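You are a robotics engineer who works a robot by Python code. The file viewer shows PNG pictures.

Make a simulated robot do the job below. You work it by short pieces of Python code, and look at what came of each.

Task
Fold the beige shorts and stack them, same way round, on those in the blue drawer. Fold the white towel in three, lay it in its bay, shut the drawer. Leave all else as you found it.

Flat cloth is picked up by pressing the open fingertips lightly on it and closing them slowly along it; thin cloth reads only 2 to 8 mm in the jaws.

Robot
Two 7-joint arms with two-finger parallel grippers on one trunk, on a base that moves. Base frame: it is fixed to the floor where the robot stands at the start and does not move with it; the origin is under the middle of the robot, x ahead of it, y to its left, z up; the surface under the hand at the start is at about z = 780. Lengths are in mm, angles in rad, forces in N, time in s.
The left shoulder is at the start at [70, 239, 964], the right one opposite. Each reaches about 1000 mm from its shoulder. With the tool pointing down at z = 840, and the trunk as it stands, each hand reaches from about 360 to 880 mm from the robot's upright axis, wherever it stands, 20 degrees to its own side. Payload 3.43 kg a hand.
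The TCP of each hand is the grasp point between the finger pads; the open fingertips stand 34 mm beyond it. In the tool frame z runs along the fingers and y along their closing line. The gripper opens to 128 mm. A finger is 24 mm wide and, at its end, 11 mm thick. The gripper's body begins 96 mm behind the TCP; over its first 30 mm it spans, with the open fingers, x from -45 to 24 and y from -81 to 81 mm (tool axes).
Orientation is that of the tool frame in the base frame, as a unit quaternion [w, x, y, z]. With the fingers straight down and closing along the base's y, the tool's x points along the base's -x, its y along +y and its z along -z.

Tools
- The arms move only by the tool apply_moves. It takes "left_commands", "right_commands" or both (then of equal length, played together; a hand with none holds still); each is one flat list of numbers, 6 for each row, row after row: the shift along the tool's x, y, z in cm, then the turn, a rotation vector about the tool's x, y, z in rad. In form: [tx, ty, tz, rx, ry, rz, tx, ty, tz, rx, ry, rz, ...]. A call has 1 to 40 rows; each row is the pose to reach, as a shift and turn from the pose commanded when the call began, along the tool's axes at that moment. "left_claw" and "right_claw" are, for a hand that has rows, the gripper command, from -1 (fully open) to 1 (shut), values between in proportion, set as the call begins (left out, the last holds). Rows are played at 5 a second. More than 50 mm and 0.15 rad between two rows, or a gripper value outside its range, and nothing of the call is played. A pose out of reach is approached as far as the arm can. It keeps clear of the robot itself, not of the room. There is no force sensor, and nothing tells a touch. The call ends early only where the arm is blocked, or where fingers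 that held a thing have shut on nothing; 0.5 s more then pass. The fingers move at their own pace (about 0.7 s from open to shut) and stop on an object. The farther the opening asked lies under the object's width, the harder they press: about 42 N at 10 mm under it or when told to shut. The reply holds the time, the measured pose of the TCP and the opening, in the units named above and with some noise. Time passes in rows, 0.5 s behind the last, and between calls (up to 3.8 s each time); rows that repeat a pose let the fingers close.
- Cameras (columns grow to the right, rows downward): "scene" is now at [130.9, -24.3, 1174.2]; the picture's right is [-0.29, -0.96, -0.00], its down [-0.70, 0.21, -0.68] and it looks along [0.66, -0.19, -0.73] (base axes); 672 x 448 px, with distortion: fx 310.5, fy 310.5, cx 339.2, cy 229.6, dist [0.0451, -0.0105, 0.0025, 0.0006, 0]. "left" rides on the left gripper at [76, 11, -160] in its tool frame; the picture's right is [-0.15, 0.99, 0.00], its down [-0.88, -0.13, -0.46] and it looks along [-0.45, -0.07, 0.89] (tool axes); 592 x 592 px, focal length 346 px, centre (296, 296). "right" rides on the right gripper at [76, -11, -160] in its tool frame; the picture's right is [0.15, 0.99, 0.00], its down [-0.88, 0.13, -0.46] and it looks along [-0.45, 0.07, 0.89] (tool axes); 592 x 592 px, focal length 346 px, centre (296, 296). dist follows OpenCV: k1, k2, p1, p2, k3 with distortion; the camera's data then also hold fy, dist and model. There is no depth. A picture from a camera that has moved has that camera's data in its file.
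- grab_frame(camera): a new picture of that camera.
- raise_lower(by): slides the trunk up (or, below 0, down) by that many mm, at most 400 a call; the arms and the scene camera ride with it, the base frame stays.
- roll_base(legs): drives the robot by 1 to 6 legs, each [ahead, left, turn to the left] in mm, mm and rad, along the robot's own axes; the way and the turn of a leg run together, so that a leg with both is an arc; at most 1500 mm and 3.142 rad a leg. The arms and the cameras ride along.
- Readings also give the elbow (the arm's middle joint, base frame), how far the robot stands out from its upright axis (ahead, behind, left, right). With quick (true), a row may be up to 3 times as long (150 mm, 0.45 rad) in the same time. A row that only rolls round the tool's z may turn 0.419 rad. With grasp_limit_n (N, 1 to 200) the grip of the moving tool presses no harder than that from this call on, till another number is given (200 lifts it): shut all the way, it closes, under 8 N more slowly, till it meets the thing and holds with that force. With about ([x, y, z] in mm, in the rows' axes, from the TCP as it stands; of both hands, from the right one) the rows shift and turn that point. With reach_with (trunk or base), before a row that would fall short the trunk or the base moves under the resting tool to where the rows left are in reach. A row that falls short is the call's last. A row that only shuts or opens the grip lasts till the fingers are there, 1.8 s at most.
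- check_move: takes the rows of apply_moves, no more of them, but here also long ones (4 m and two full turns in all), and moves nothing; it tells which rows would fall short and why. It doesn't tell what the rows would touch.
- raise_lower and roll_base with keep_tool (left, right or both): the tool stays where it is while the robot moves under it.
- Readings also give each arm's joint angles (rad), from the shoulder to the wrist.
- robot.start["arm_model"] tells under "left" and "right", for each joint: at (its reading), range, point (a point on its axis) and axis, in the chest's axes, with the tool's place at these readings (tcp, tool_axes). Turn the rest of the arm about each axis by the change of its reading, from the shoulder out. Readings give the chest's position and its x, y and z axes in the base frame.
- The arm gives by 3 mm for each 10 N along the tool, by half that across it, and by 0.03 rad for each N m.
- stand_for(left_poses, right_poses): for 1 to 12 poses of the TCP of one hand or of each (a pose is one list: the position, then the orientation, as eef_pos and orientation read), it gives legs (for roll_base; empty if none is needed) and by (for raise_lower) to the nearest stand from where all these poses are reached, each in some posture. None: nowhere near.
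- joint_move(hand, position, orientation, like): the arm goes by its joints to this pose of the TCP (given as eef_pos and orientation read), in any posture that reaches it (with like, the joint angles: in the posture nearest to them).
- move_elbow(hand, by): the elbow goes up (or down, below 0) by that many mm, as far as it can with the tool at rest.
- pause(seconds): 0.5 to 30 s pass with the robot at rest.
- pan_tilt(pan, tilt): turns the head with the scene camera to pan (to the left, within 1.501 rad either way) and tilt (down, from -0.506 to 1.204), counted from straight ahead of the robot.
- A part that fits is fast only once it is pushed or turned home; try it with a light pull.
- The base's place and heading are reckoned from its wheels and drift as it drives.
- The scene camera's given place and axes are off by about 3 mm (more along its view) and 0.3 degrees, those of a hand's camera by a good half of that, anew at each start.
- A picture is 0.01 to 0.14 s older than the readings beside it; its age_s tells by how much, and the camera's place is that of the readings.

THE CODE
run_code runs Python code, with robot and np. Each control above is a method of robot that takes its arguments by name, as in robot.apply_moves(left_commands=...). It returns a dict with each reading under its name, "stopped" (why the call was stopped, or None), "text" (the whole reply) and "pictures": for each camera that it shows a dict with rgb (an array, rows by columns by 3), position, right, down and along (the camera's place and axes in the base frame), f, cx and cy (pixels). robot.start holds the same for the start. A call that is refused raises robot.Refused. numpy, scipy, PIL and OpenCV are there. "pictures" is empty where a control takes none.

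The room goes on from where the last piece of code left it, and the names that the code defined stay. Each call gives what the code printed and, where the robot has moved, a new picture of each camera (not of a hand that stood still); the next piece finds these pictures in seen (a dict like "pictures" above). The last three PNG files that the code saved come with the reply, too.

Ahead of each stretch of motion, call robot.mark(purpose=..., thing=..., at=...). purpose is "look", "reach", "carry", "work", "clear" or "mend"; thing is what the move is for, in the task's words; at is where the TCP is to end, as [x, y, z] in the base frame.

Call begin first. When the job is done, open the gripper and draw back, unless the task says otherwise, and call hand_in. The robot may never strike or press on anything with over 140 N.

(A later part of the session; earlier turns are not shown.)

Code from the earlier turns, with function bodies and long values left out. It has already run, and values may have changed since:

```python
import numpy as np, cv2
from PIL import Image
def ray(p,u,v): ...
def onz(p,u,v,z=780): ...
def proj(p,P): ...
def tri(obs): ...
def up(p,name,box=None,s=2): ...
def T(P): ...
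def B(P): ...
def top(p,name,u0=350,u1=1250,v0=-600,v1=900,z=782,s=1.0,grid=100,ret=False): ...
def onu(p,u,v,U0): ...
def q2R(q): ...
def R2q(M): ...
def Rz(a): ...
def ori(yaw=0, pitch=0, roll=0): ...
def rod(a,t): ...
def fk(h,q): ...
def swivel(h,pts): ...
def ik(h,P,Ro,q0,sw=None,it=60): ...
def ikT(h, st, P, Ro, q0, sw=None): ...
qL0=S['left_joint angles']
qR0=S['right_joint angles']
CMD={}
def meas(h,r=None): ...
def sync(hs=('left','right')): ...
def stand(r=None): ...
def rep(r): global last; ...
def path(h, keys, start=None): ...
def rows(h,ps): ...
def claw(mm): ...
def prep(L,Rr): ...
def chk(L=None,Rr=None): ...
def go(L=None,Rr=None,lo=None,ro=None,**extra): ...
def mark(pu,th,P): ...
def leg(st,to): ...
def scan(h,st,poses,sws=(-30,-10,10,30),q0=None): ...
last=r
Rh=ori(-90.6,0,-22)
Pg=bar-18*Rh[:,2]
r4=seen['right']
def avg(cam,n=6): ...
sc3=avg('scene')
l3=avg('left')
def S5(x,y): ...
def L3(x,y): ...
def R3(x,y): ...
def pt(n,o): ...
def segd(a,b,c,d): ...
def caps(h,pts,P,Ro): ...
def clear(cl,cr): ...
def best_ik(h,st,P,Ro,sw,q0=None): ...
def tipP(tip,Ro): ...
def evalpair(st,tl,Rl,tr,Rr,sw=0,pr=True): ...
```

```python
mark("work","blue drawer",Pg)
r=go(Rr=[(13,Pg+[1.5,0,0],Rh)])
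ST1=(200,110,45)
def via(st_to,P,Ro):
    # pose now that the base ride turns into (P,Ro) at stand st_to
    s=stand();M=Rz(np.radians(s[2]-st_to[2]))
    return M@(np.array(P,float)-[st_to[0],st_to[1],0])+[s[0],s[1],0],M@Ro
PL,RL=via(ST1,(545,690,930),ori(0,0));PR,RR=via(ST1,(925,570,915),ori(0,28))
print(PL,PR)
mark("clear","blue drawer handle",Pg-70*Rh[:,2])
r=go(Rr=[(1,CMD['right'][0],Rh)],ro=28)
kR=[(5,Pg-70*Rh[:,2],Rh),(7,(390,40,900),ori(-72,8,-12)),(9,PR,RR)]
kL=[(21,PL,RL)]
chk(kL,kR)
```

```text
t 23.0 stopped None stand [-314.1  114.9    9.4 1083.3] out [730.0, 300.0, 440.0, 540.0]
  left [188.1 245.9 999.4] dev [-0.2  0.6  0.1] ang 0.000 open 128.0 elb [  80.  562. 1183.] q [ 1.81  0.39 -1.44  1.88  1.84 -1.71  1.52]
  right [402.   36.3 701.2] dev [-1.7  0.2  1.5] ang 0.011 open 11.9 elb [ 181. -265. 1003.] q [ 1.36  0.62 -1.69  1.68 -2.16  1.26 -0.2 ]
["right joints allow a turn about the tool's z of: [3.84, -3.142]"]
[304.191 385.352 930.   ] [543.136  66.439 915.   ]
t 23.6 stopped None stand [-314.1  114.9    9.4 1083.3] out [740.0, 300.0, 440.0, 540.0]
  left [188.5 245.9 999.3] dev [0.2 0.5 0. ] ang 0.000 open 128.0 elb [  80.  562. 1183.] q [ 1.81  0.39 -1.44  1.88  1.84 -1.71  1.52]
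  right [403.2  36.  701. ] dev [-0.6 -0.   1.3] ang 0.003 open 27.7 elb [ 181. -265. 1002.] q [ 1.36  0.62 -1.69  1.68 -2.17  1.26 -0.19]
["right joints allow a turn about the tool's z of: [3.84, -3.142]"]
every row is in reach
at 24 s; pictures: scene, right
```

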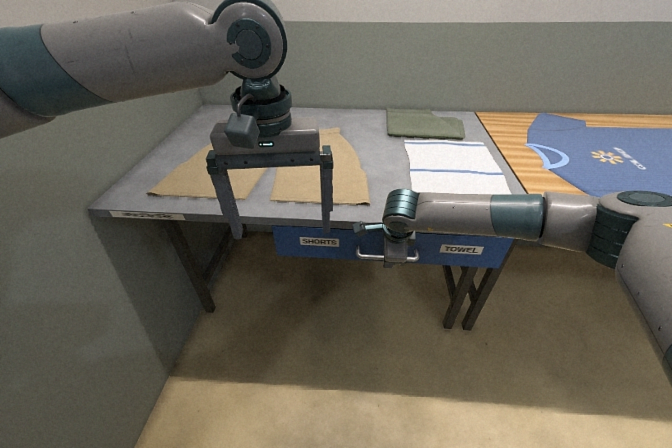

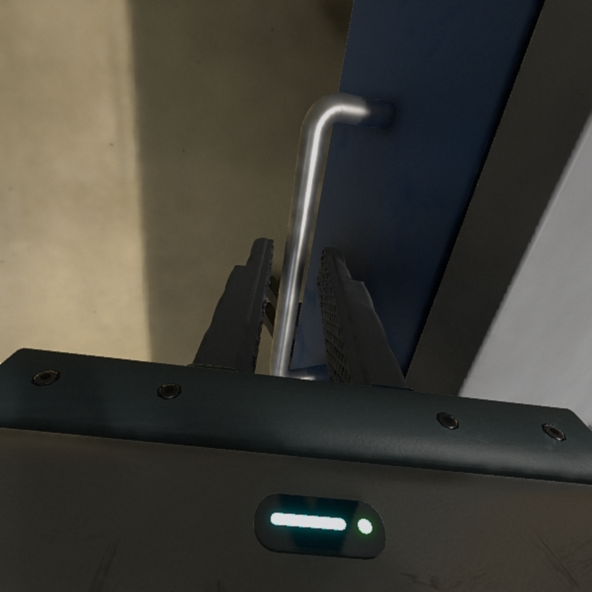

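```python
r=go(kL,kR,lo=70)
mark("reach","beige shorts, left side seam",(545,690,930))
lg=leg(stand(),ST1);print(lg)
r=robot.roll_base(legs=[lg]);last=r;sync();rep(r)
```

```text
t 29.1 stopped None stand [-314.1  114.9    9.4 1083.6] out [880.0, 300.0, 510.0, 400.0]
  left [303.4 385.7 931. ] dev [-0.8  0.4  1. ] ang 0.004 open 69.5 elb [  58.  618. 1116.] q [ 1.64  0.54 -1.45  1.56  1.63 -1.72  0.25]
  right [542.4  67.3 916.2] dev [-0.7  0.8  1.2] ang 0.005 open 27.7 elb [ 217. -117. 1137.] q [ 1.71  0.26 -1.74  1.03 -1.88  1.52 -1.57]
["left joints allow a turn about the tool's z of: [3.142, -2.793]", "right joints allow a turn about the tool's z of: [4.887, -1.396]"]
[462.5, -243.2, 0.6219]
t 32.7 stopped None stand [ 195.8  112.4   45.9 1083.7] out [880.0, 300.0, 510.0, 400.0]
  left [533.2 697.2 931.7] dev [0. 0. 0.] ang 0.000 open 69.5 elb [ 199.  739. 1116.] q [ 1.65  0.54 -1.45  1.57  1.63 -1.72  0.25]
  right [915.  583.1 917.3] dev [0. 0. 0.] ang 0.000 open 27.7 elb [ 764.  242. 1137.] q [ 1.71  0.26 -1.74  1.03 -1.88  1.52 -1.57]
at 33 s; pictures: scene, right, left
```

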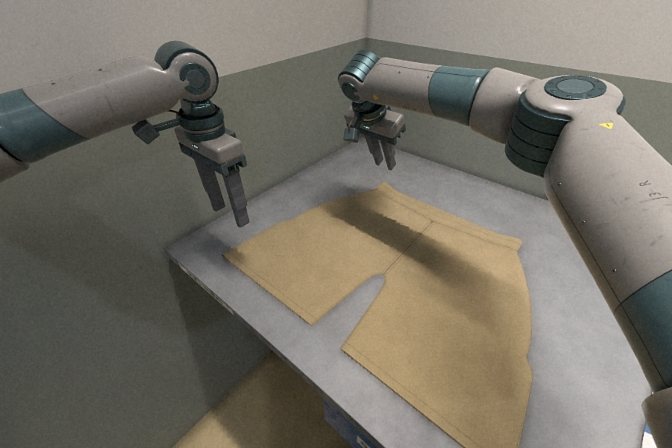

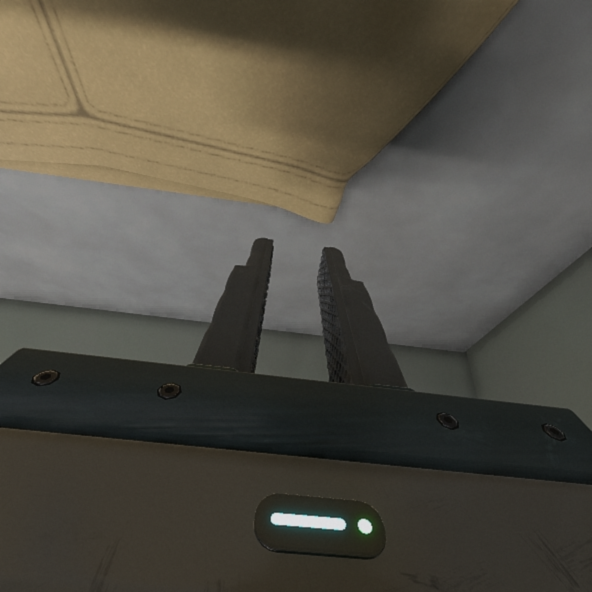

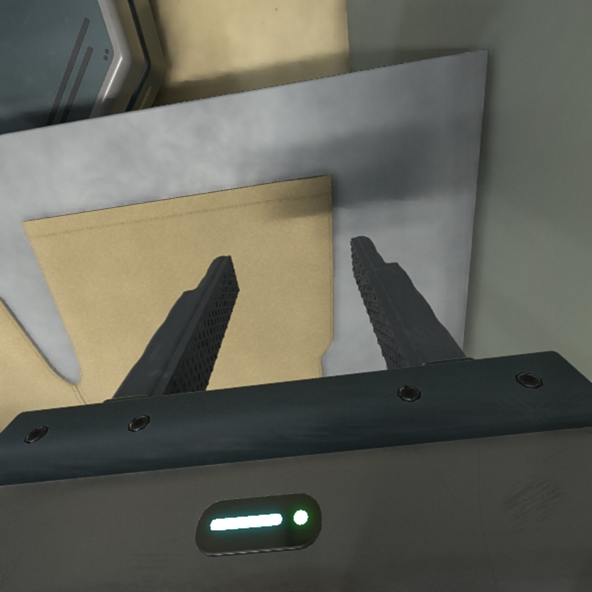

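```python
sc4=seen['scene']
mark("look","beige shorts",CMD['left'][0])
r=robot.pan_tilt(pan=-0.25,tilt=0.92);last=r
sc5=avg('scene');l5=avg('left',3);r5=avg('right',3)
top(sc5,'a.png',400,1100,0,880,z=783,s=1.6,grid=50)
top(l5,'b.png',400,760,380,880,z=783,s=3,grid=50)
top(r5,'c.png',760,1100,300,760,z=783,s=3,grid=50)
```

```text
at 34 s; pictures: scene, a.png, b.png, c.png
```

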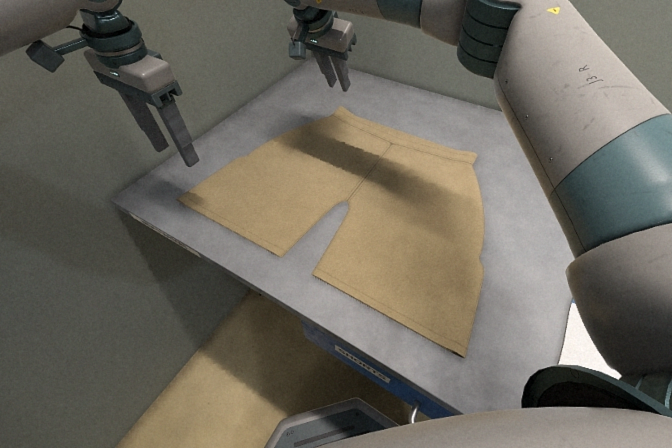

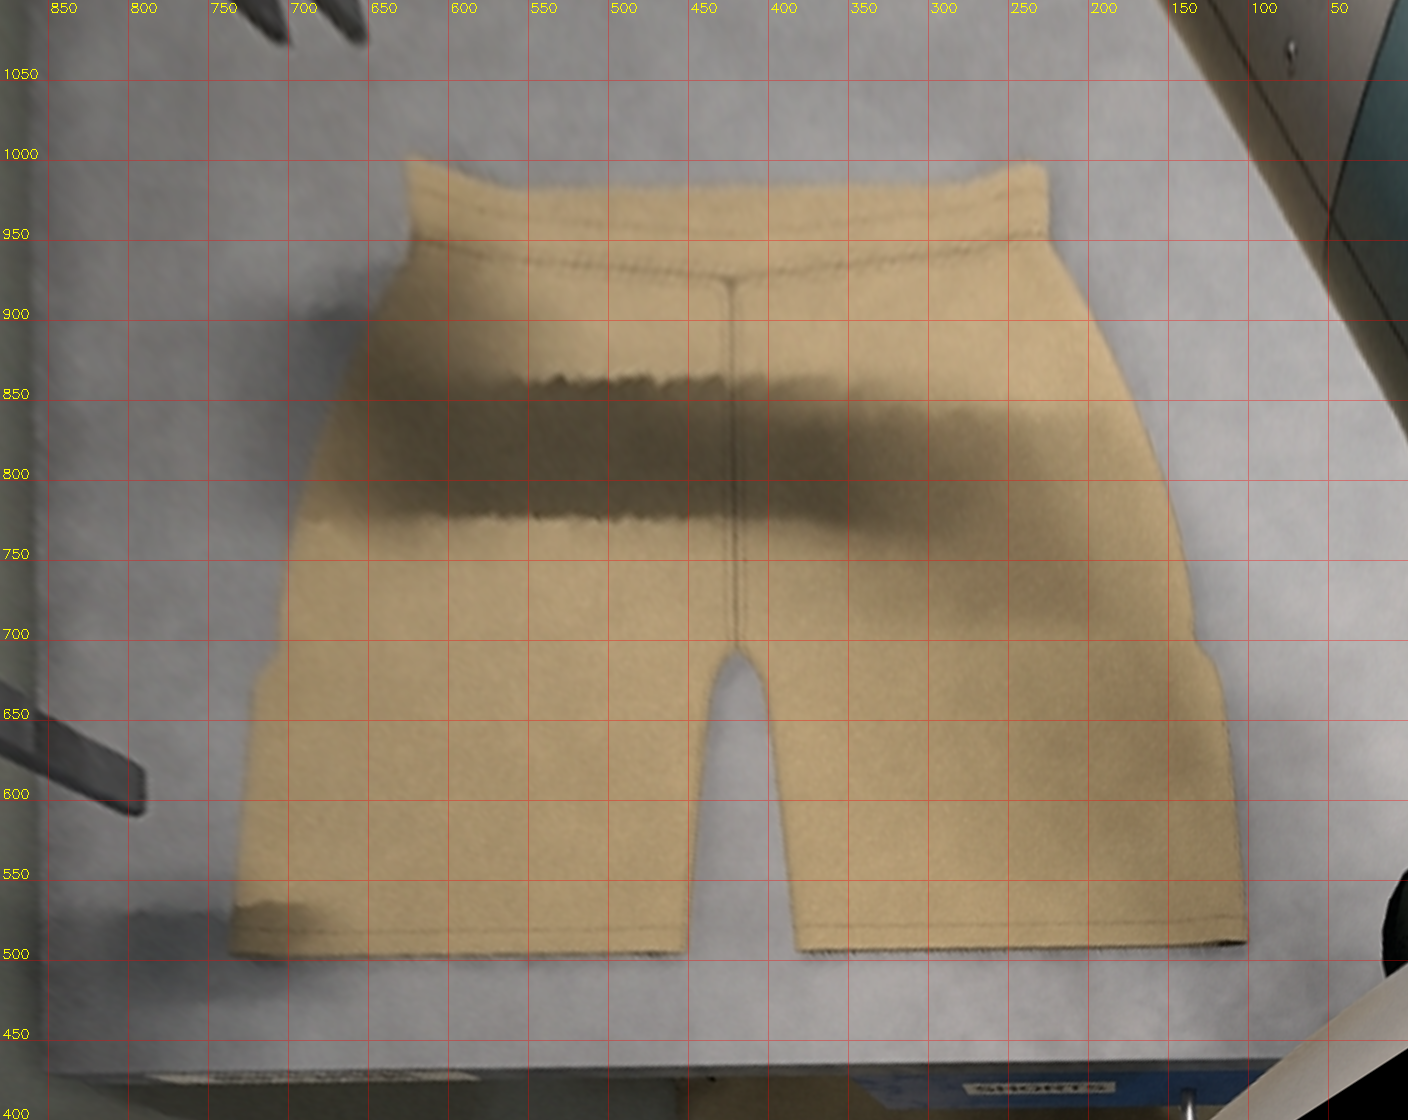

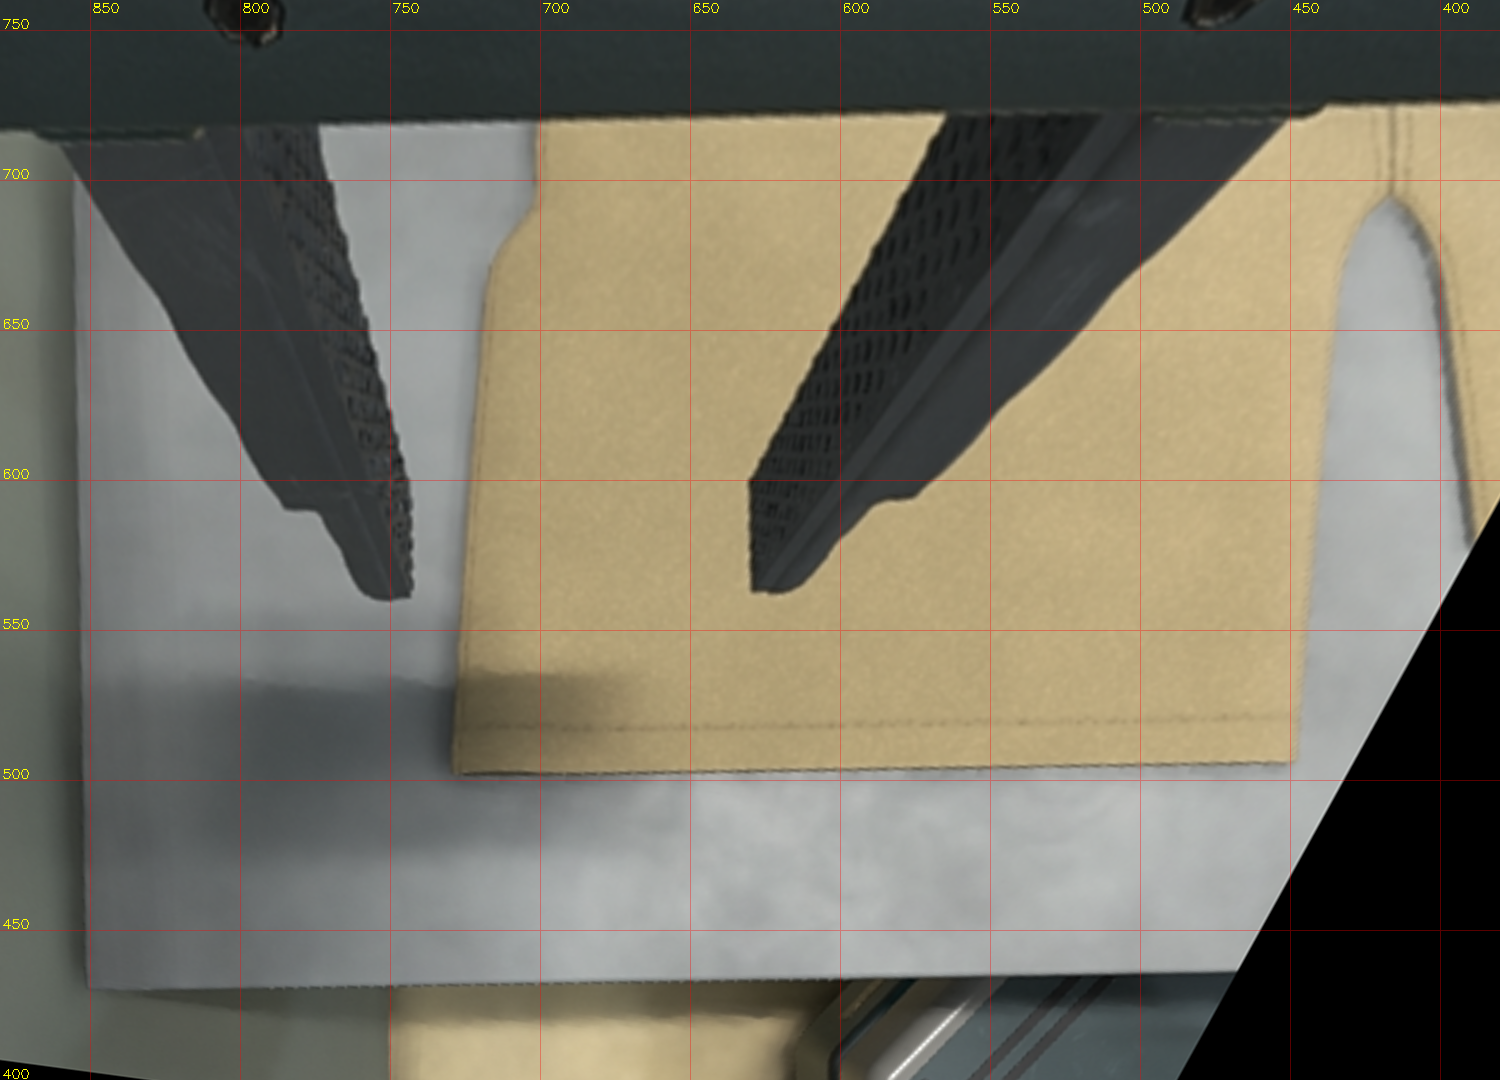

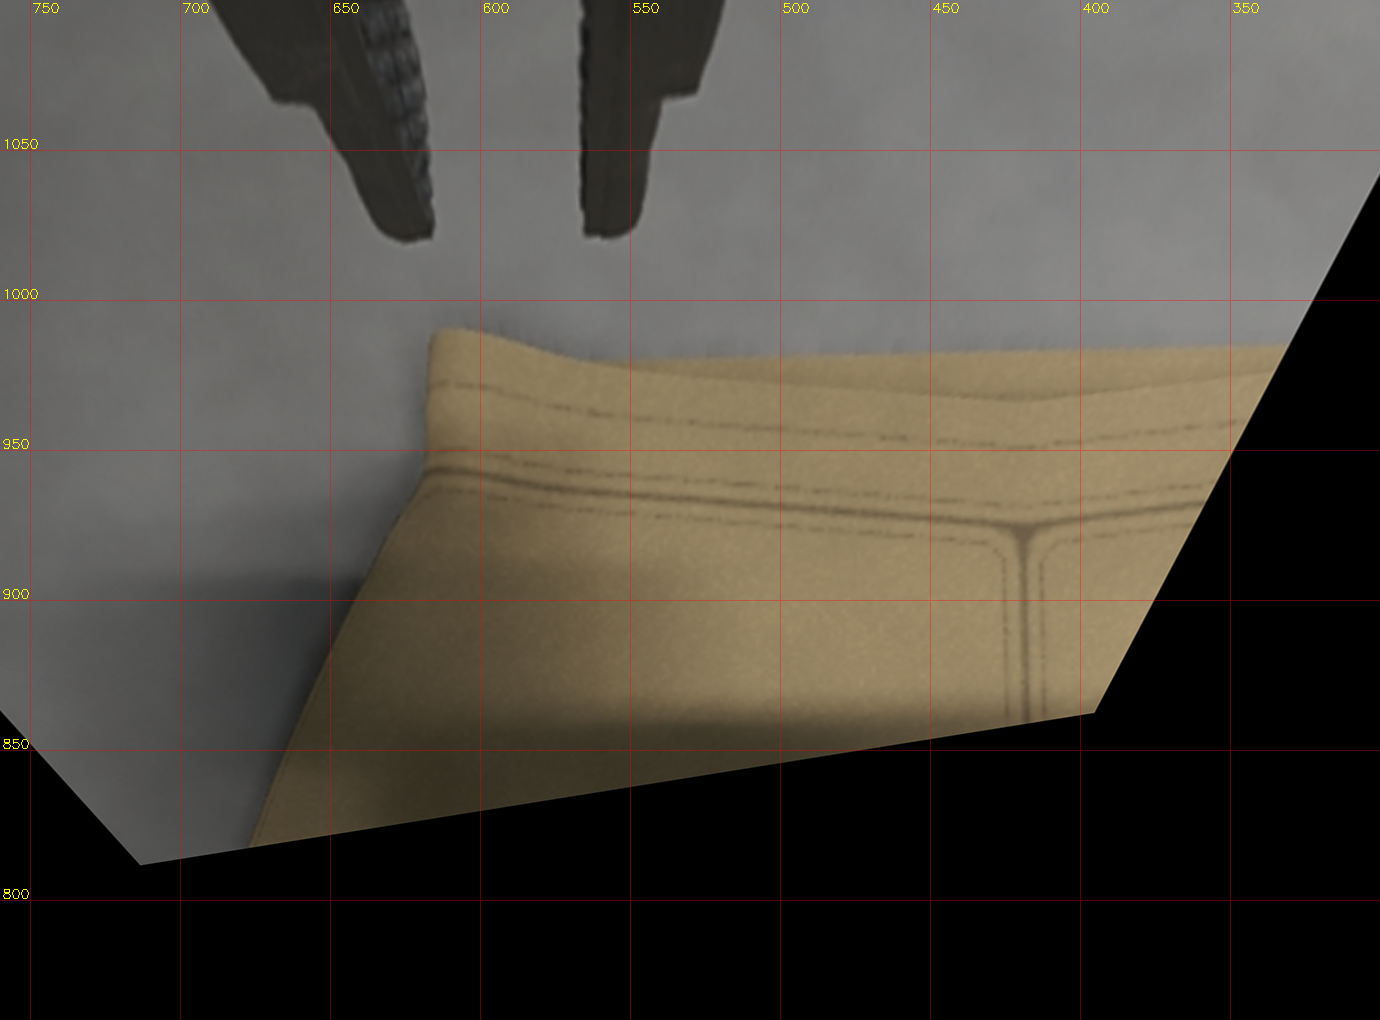

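```python
def crops(lst,name,half=14,s=14):
    ims=[]
    for p,u,v in lst:
        u0,v0=int(round(u))-half,int(round(v))-half
        im=np.array(Image.fromarray(np.array(p['rgb']).astype(np.uint8)).crop((u0,v0,u0+2*half+1,v0+2*half+1)).resize(((2*half+1)*s,)*2,Image.BICUBIC))
        x,y=int((u-u0+.5)*s),int((v-v0+.5)*s);cv2.circle(im,(x,y),4,(255,0,0),1);cv2.putText(im,f"{u:.1f},{v:.1f}",(4,16),0,0.5,(255,255,0),1);ims.append(im)
    while len(ims)%4: ims.append(np.zeros_like(ims[0]))
    Image.fromarray(np.vstack([np.hstack(ims[i:i+4]) for i in range(0,len(ims),4)])).save(name)
obs=[(sc5,111,201),(l5,487,51),(sc5,347,201),(l5,78,386),(sc5,392,144),(r5,82,112),(sc5,281,255),(l5,23,221)]
crops(obs,'a.png')
for i in range(0,8,2): pt(i,obs[i:i+2])
```

```text
0 [430.9 854.4 776. ] [array([ 0.6, -0.1]), array([ 0.9, -1.8])]
2 [696.7 419.2 781.5] [array([ 0.2, -0.5]), array([ 0. , -1.1])]
4 [921.4 420.5 784. ] [array([ 0.1, -0.1]), array([ 0.2, -0.4])]
6 [506.9 452.9 785.3] [array([-0.3,  0.4]), array([0.1, 1. ])]
at 34 s; pictures: a.png
```

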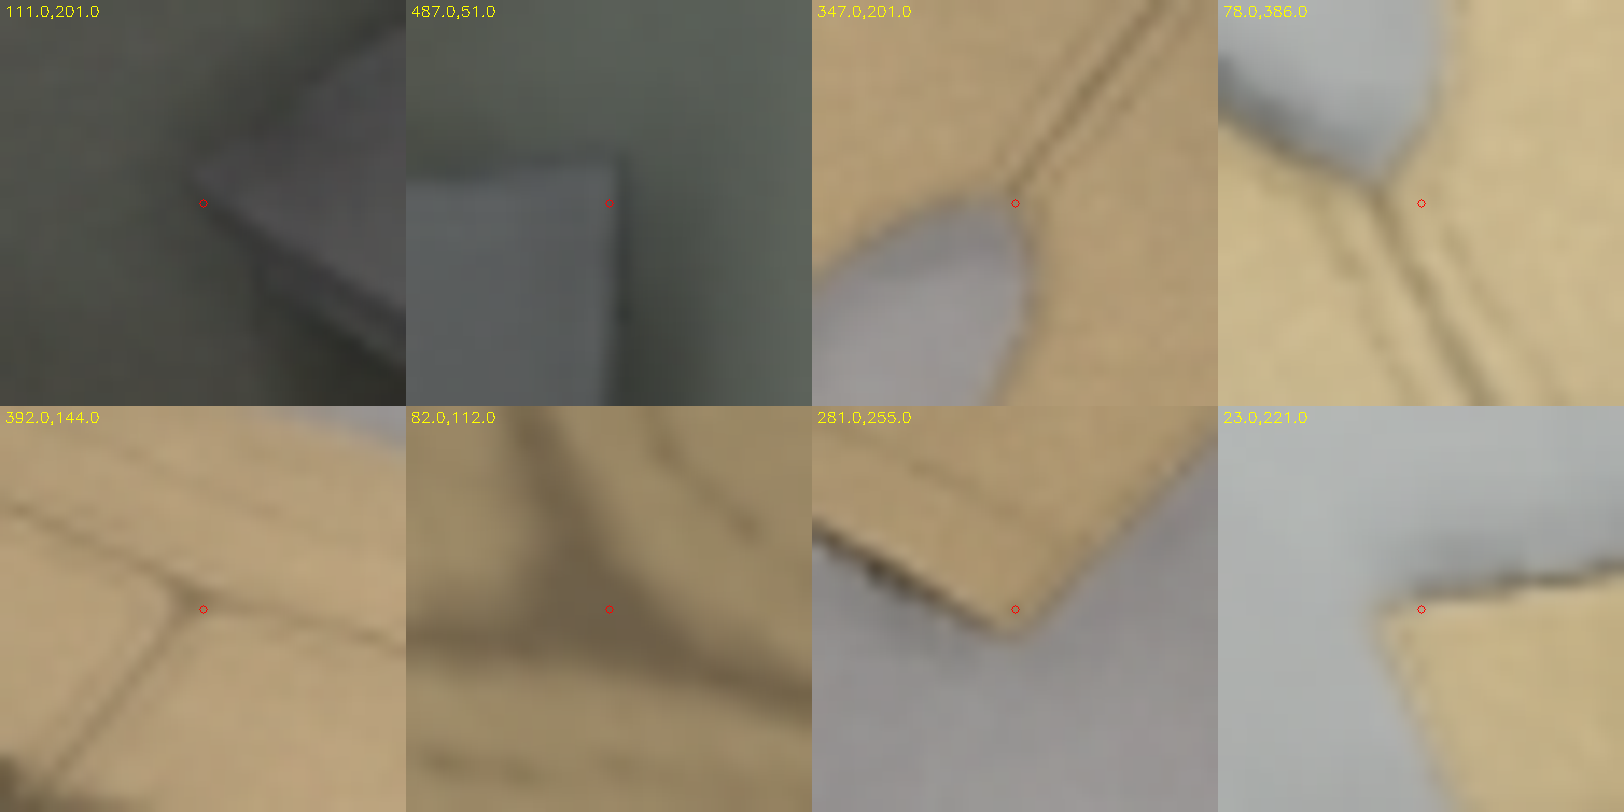

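```python
obs=[(sc5,110,198.7),(l5,487.3,48),(sc5,346.7,200.2),(l5,74.7,385),(sc5,391,143.5),(r5,79.7,112.5),(sc5,281,257),(l5,19.5,221)]
for i in range(0,8,2): pt(i,obs[i:i+2])
st=stand();print(st)
def foldkeys(s,r,u,hc=417,k=0.86):
    # s 0..1 over the fold: lateral place and height of the pinch
    a=np.pi*s;c,sn=np.cos(a),np.sin(a);n=1.35
    rad=(abs(c)**n+abs(sn/k)**n)**(-1/n)
    return np.array([u,hc+r*rad*c,780+r*rad*sn])
for s in (0,.15,.3,.5,.7,.85,.97):
    tl,tr=foldkeys(s,275,530),foldkeys(s,170,960,420);ro_=np.interp(s,[0,.3,.6,1],[0,0,-8,-15])
    print(s,tl.round(),tr.round(),end=' ');evalpair(np.round(st),tl,ori(0,0,ro_),tr,ori(0,22,ro_),sw=5)
```

```text
0 [430.6 849.3 786.2] [array([ 0.2, -0.1]), array([ 0.3, -0.6])]
2 [693.6 418.8 785.4] [array([-0. ,  0.1]), array([-0. ,  0.1])]
4 [918.7 421.8 787.7] [array([ 0.4, -0.4]), array([ 0.8, -1.7])]
6 [505.1 450.2 785. ] [array([ 0.2, -0.2]), array([-0. , -0.7])]
(np.float64(195.70991045934912), np.float64(112.40156114571339), np.float64(45.92256727973548), 1083.7)
0 [530. 692. 780.] [960. 590. 780.] [ 196.  112.   46. 1084.] L e0 m0.54 q[ 1.6  0.6 -1.7  1.6  1.6 -1.5  0.2] R e0 m0.57 q[ 1.5  0.2 -1.7  0.7 -1.9  1.4 -1.8] wall 45 clr 208
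0.15 [530. 621. 884.] [960. 546. 844.] [ 196.  112.   46. 1084.] L e0 m0.44 q[ 1.7  0.5 -1.6  1.7  1.7 -1.6  0.4] R e0 m0.51 q[ 1.6  0.3 -1.7  1.  -1.9  1.5 -1.7] wall 55 clr 205
0.3 [530. 542. 953.] [960. 498. 887.] [ 196.  112.   46. 1084.] L e0 m0.38 q[ 1.8  0.4 -1.6  1.8  1.8 -1.6  0.6] R e0 m0.45 q[ 1.7  0.5 -1.7  1.2 -1.8  1.6 -1.6] wall 75 clr 207
0.5 [ 530.  417. 1016.] [960. 420. 926.] [ 196.  112.   46. 1084.] L e0 m0.25 q[ 1.9  0.2 -1.4  1.9  1.9 -1.8  1. ] R e0 m0.49 q[ 1.8  0.7 -1.7  1.5 -1.8  1.5 -1.6] wall 136 clr 210
0.7 [530. 292. 953.] [960. 342. 887.] [ 196.  112.   46. 1084.] L e0 m0.23 q[ 1.8 -0.1 -1.4  2.   1.8 -1.8  1.3] R e0 m0.62 q[ 1.8  1.  -1.7  1.8 -1.8  1.4 -1.5] wall 221 clr 116
0.85 [530. 213. 884.] [960. 294. 844.] [ 196.  112.   46. 1084.] L e0 m0.07 q[ 1.7 -0.3 -1.5  1.9  1.7 -1.8  1.5] R e0 m0.62 q[ 1.7  1.1 -1.8  1.9 -1.9  1.3 -1.5] wall 297 clr 60
0.97 [530. 152. 805.] [960. 256. 795.] [ 196.  112.   46. 1084.] L e84 m0.00 q[ 1.6 -0.4 -1.6  1.9  1.6 -1.7  1.6] R e0 m0.56 q[ 1.6  1.2 -1.7  2.  -2.   1.2 -1.5] wall 320 clr 44
at 34 s; pictures: none, as the robot has not moved
```

```python
RL1=ori(-1,0);RR1=ori(1,18)
tL=np.array([529,705,795.]);tR=np.array([965,594,800.])
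mark("reach","beige shorts, hem corner and waistband",tipP(tL,RL1))
kL=[(9,tipP(tL,RL1),RL1)];kR=[(9,tipP(tR,RR1),RR1)]
chk(kL,kR)
r=go(kL,kR,lo=50,ro=50)
```

```text
every row is in reach
t 37.0 stopped None stand [ 195.7  112.4   45.9 1080.5] out [920.0, 300.0, 510.0, 340.0]
  left [529.8 705.  828.2] dev [ 0.8  0.  -0.8] ang 0.007 open 49.5 elb [ 192.  742. 1062.] q [ 1.52  0.56 -1.52  1.58  1.52 -1.6   0.2 ]
  right [955.1 594.1 832.1] dev [ 0.6  0.3 -0.2] ang 0.003 open 49.7 elb [ 735.  283. 1078.] q [ 1.57  0.15 -1.68  0.58 -1.78  1.4  -1.89]
["left joints allow a turn about the tool's z of: [3.142, -2.793]", "right joints allow a turn about the tool's z of: [4.887, -1.047]"]
at 37 s; pictures: scene, right, left
```

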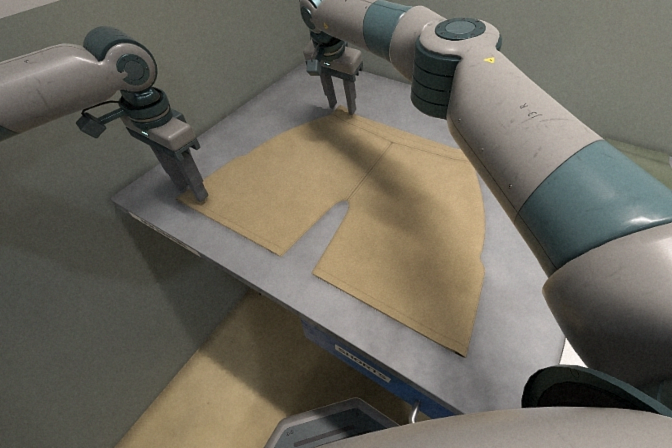

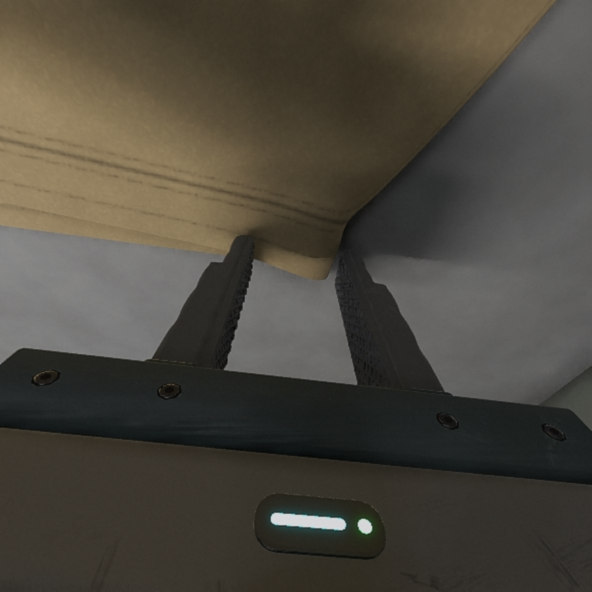

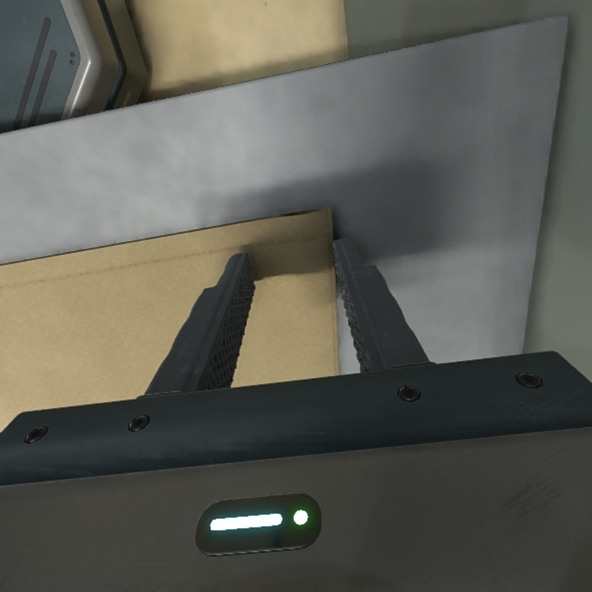

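```python
l6=avg('left',3);r6=avg('right',3)
obs=[(l5,487.3,48),(l6,568.5,15.5),(l5,331,175),(l6,331,207.5),(r5,331,223),(r6,322,280),(r5,347,182),(r6,345,222)]
crops(obs,'a.png')
for i in range(0,8,2): pt(i,obs[i:i+2])
up(r6,'b.png',(200,170,420,330),6)
```

```text
0 [430.9 851.2 781.9] [array([-0. ,  0.5]), array([-0. , -0.8])]
2 [505.1 730.8 772.7] [array([-0.2, -0. ]), array([ 0.3, -0. ])]
4 [1110.7  641.6  648.1] [array([-0.5, -0.1]), array([0.6, 0.1])]
6 [938.1 617.3 790.6] [array([-0.2, -0.1]), array([0.3, 0.1])]
at 37 s; pictures: a.png, b.png
```

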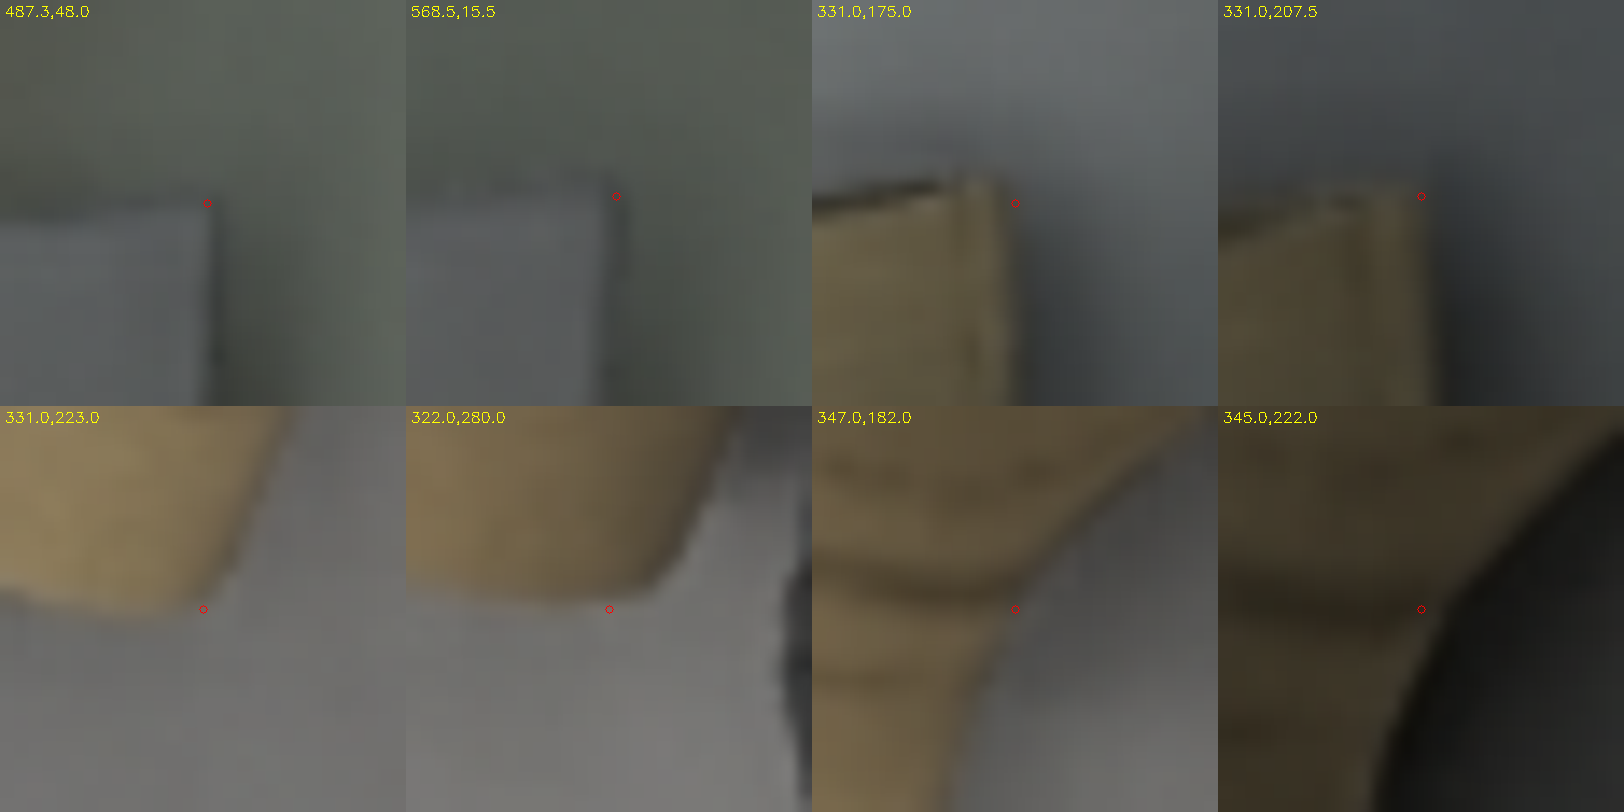

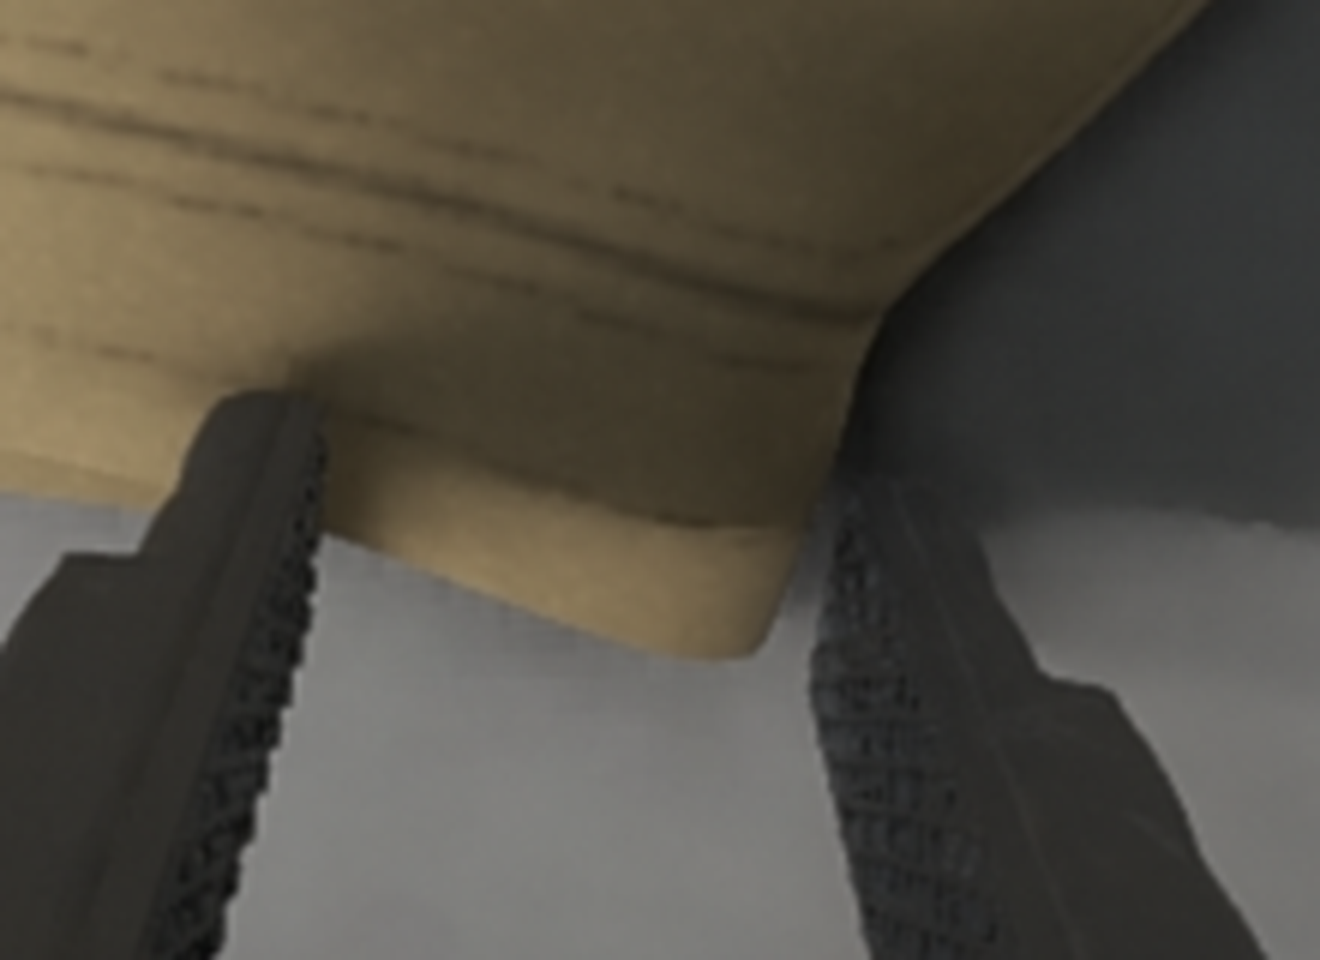

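```python
tL=np.array([528,706,780.5]);tR=np.array([964,595,784.])
mark("reach","beige shorts, hem corner and waistband",tipP(tL,RL1))
r=go([(4,tipP(tL,RL1),RL1)],[(4,tipP(tR,RR1),RR1)])
```

```text
t 38.0 stopped None stand [ 195.7  112.4   45.9 1080.7] out [920.0, 300.0, 510.0, 340.0]
  left [528.7 705.8 816.6] dev [ 0.7 -0.2  2.1] ang 0.004 open 49.5 elb [ 191.  741. 1055.] q [ 1.5   0.56 -1.52  1.58  1.51 -1.58  0.2 ]
  right [954.2 594.7 818.9] dev [ 0.7 -0.1  2.6] ang 0.005 open 49.7 elb [ 732.  286. 1070.] q [ 1.55  0.14 -1.68  0.56 -1.78  1.38 -1.89]
["left joints allow a turn about the tool's z of: [3.142, -2.793]", "right joints allow a turn about the tool's z of: [4.887, -1.047]"]
at 38 s; pictures: scene, right, left
```

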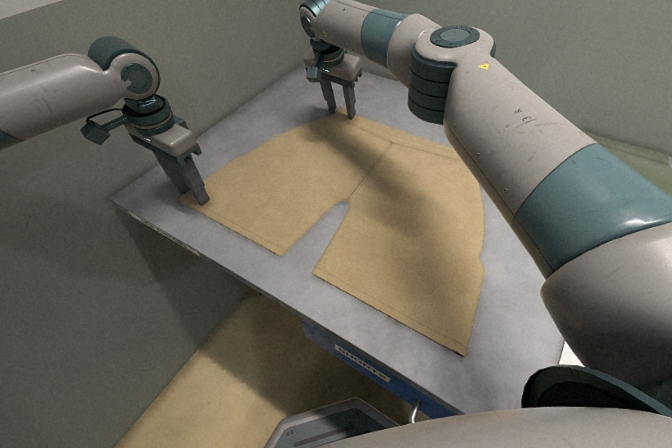

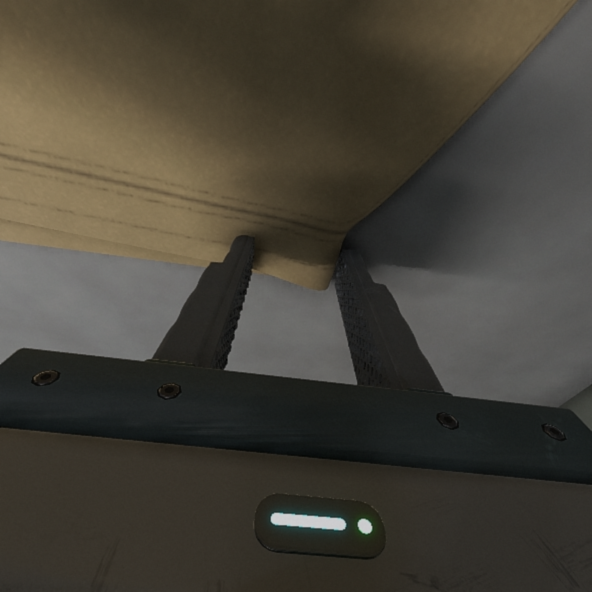

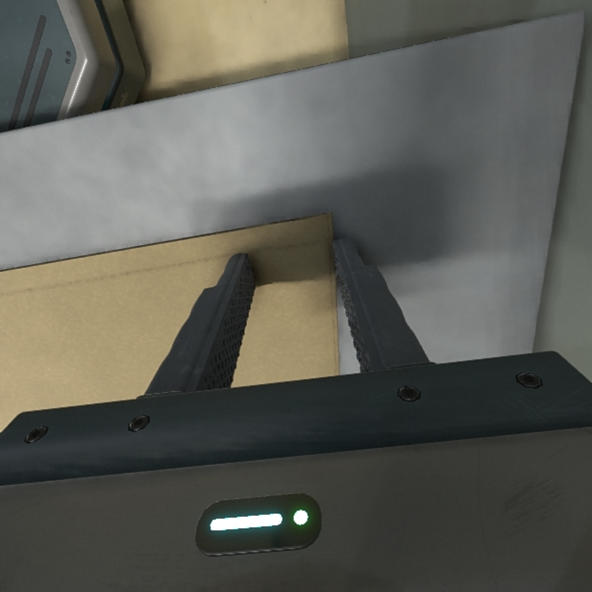

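```python
tL2=tL+[0,-19,0.5];tR2=tR+[0,-19,0.5]
mark("reach","beige shorts, pinch side seam",tipP(tL2,RL1))
r=go([(5,tipP(tL2,RL1),RL1),(2,None,None)],[(5,tipP(tR2,RR1),RR1),(2,None,None)],lo=0,ro=0,grasp_limit_n=7)
```

```text
t 40.4 stopped None stand [ 195.7  112.3   45.9 1080.5] out [900.0, 300.0, 510.0, 380.0]
  left [528.5 686.4 816.7] dev [ 0.5 -0.6  1.7] ang 0.002 open 15.6 elb [ 193.  741. 1053.] q [ 1.49  0.56 -1.52  1.63  1.5  -1.58  0.25]
  right [953.5 575.5 819. ] dev [ 0.  -0.3  2.2] ang 0.006 open 15.8 elb [ 756.  257. 1074.] q [ 1.56  0.22 -1.69  0.73 -1.79  1.4  -1.82]
["left joints allow a turn about the tool's z of: [3.142, -2.793]", "right joints allow a turn about the tool's z of: [4.887, -1.047]"]
at 41 s; pictures: scene, right, left
```

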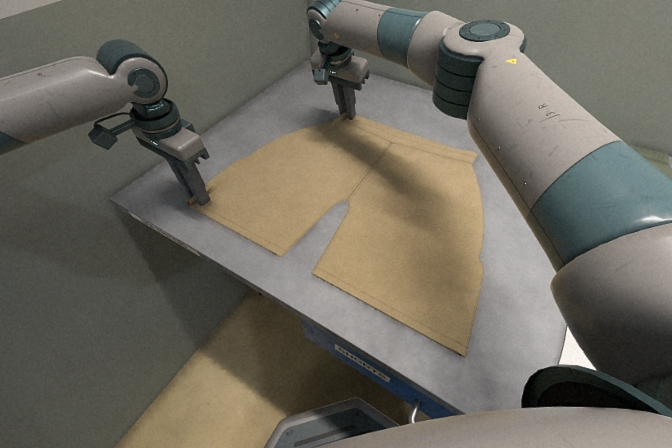

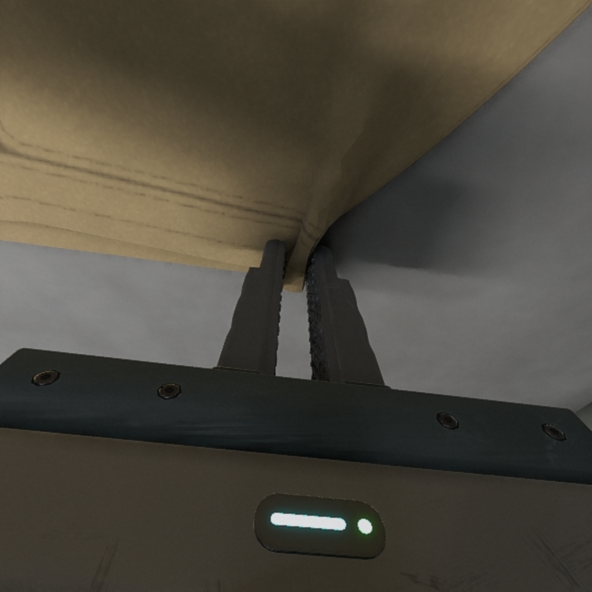

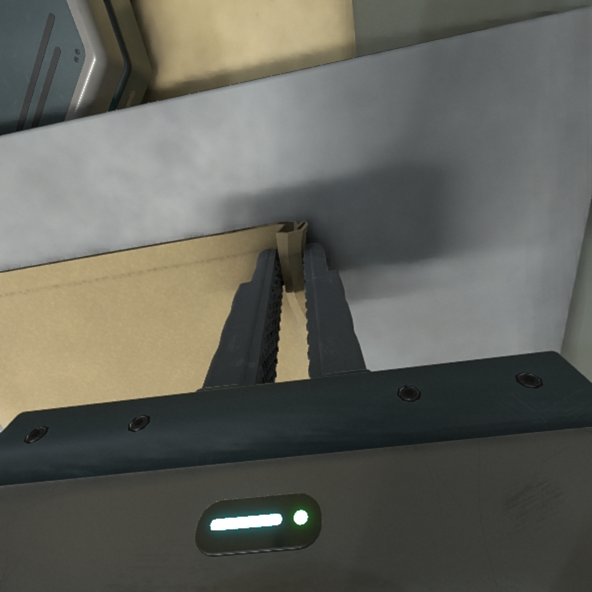

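```python
tL3=tL2+[0,-2,1];tR3=tR2+[0,-2,1]
r=go([(2,tipP(tL3,RL1),RL1),(1,None,None)],[(2,tipP(tR3,RR1),RR1),(1,None,None)],lo=0,ro=0,grasp_limit_n=30)
up(r['pictures']['left'],'a.png',(220,180,370,330),6);up(r['pictures']['right'],'b.png',(220,180,370,330),6)
```

```text
t 41.5 stopped None stand [ 195.8  112.4   45.9 1080.5] out [900.0, 300.0, 510.0, 380.0]
  left [528.3 685.  816.8] dev [0.3 0.  0.8] ang 0.005 open 10.8 elb [ 192.  742. 1053.] q [ 1.49  0.56 -1.52  1.64  1.5  -1.58  0.26]
  right [952.8 574.5 819.5] dev [-0.7  0.7  1.7] ang 0.005 open 8.4 elb [ 758.  255. 1074.] q [ 1.57  0.23 -1.69  0.74 -1.79  1.4  -1.81]
["left joints allow a turn about the tool's z of: [3.142, -2.793]", "right joints allow a turn about the tool's z of: [4.887, -1.047]"]
Traceback (most recent call last):
  File "code29", line 4, in <module>
    up(r['pictures']['left'],'a.png',(220,180,370,330),6);up(r['pictures']['right'],'b.png',(220,180,370,330),6)
       ~~~~~~~~~~~~~^^^^^^^^
KeyError: 'left'
at 42 s; pictures: scene, right, left
```

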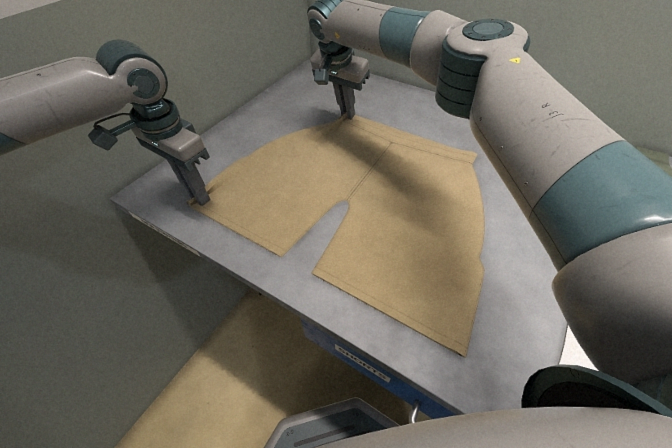

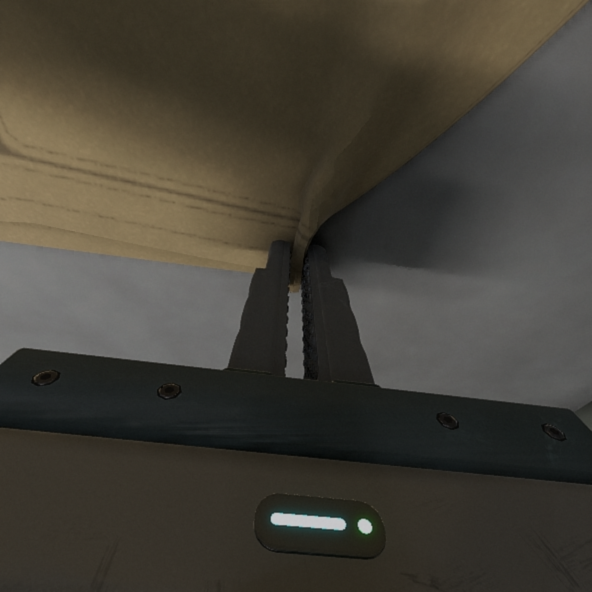

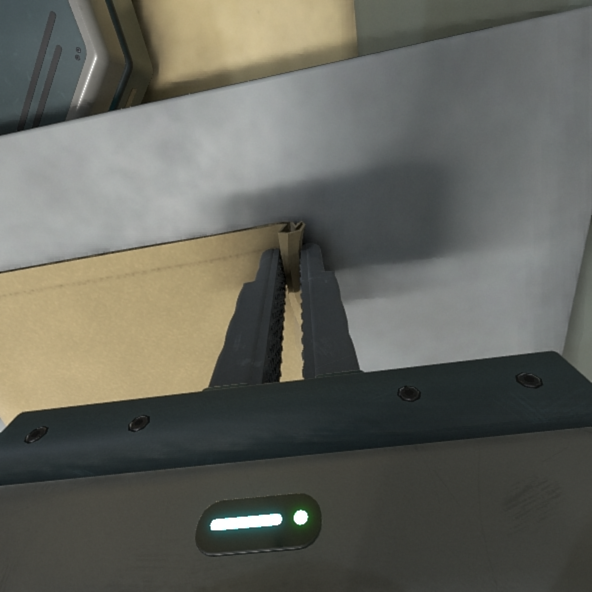

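```python
up(seen['left'],'a.png',(240,190,350,320),8);up(seen['right'],'b.png',(240,190,350,320),8)
def ax(u): return 417.5+0.013*(u-695)
rl=tL3[1]-ax(528);rr=tR3[1]-ax(964);print(rl,rr)
def fpose(s,k=0.86):
    ro_=np.interp(s,[0,.3,.6,1],[0,0,-8,-15])
    a=foldkeys(s,rl,528,ax(528),k);b=foldkeys(s,rr,964,ax(964),k)
    a[0]+=0.013*(tL3[1]-a[1]);b[0]+=0.013*(tR3[1]-b[1]);a[2]+=3;b[2]+=6
    Ra,Rb=ori(np.interp(s,[0,1],[-1,4]),0,ro_),ori(1,18,ro_)
    return (tipP(a,Ra),Ra),(tipP(b,Rb),Rb)
def ease(s0,s1,n):
    x=np.arange(1,n+1)/n;return s0+(s1-s0)*(0.5*x+0.5*(3*x*x-2*x**3))
ps=[fpose(s) for s in ease(0,0.5,14)]
kL=[p[0] for p in ps];kR=[p[1] for p in ps]
for a,b in ps: print(a[0].round(),b[0].round())
chk(kL,kR)
```

```text
269.671 153.003
[528. 679. 835.] [954. 570. 828.]
[528. 667. 856.] [954. 563. 841.]
[528. 650. 880.] [954. 554. 854.]
[529. 631. 903.] [954. 543. 867.]
[529. 609. 925.] [954. 531. 880.]
[529. 587. 947.] [954. 518. 892.]
[530. 564. 966.] [954. 505. 903.]
[530. 541. 984.] [955. 492. 913.]
[ 530.  517. 1001.] [955. 478. 922.]
[ 530.  493. 1015.] [955. 464. 931.]
[ 531.  470. 1028.] [955. 451. 938.]
[ 531.  448. 1038.] [955. 438. 944.]
[ 531.  428. 1045.] [955. 427. 948.]
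[ 532.  412. 1049.] [956. 418. 950.]
every row is in reach
at 42 s; pictures: scene, a.png, b.png
```

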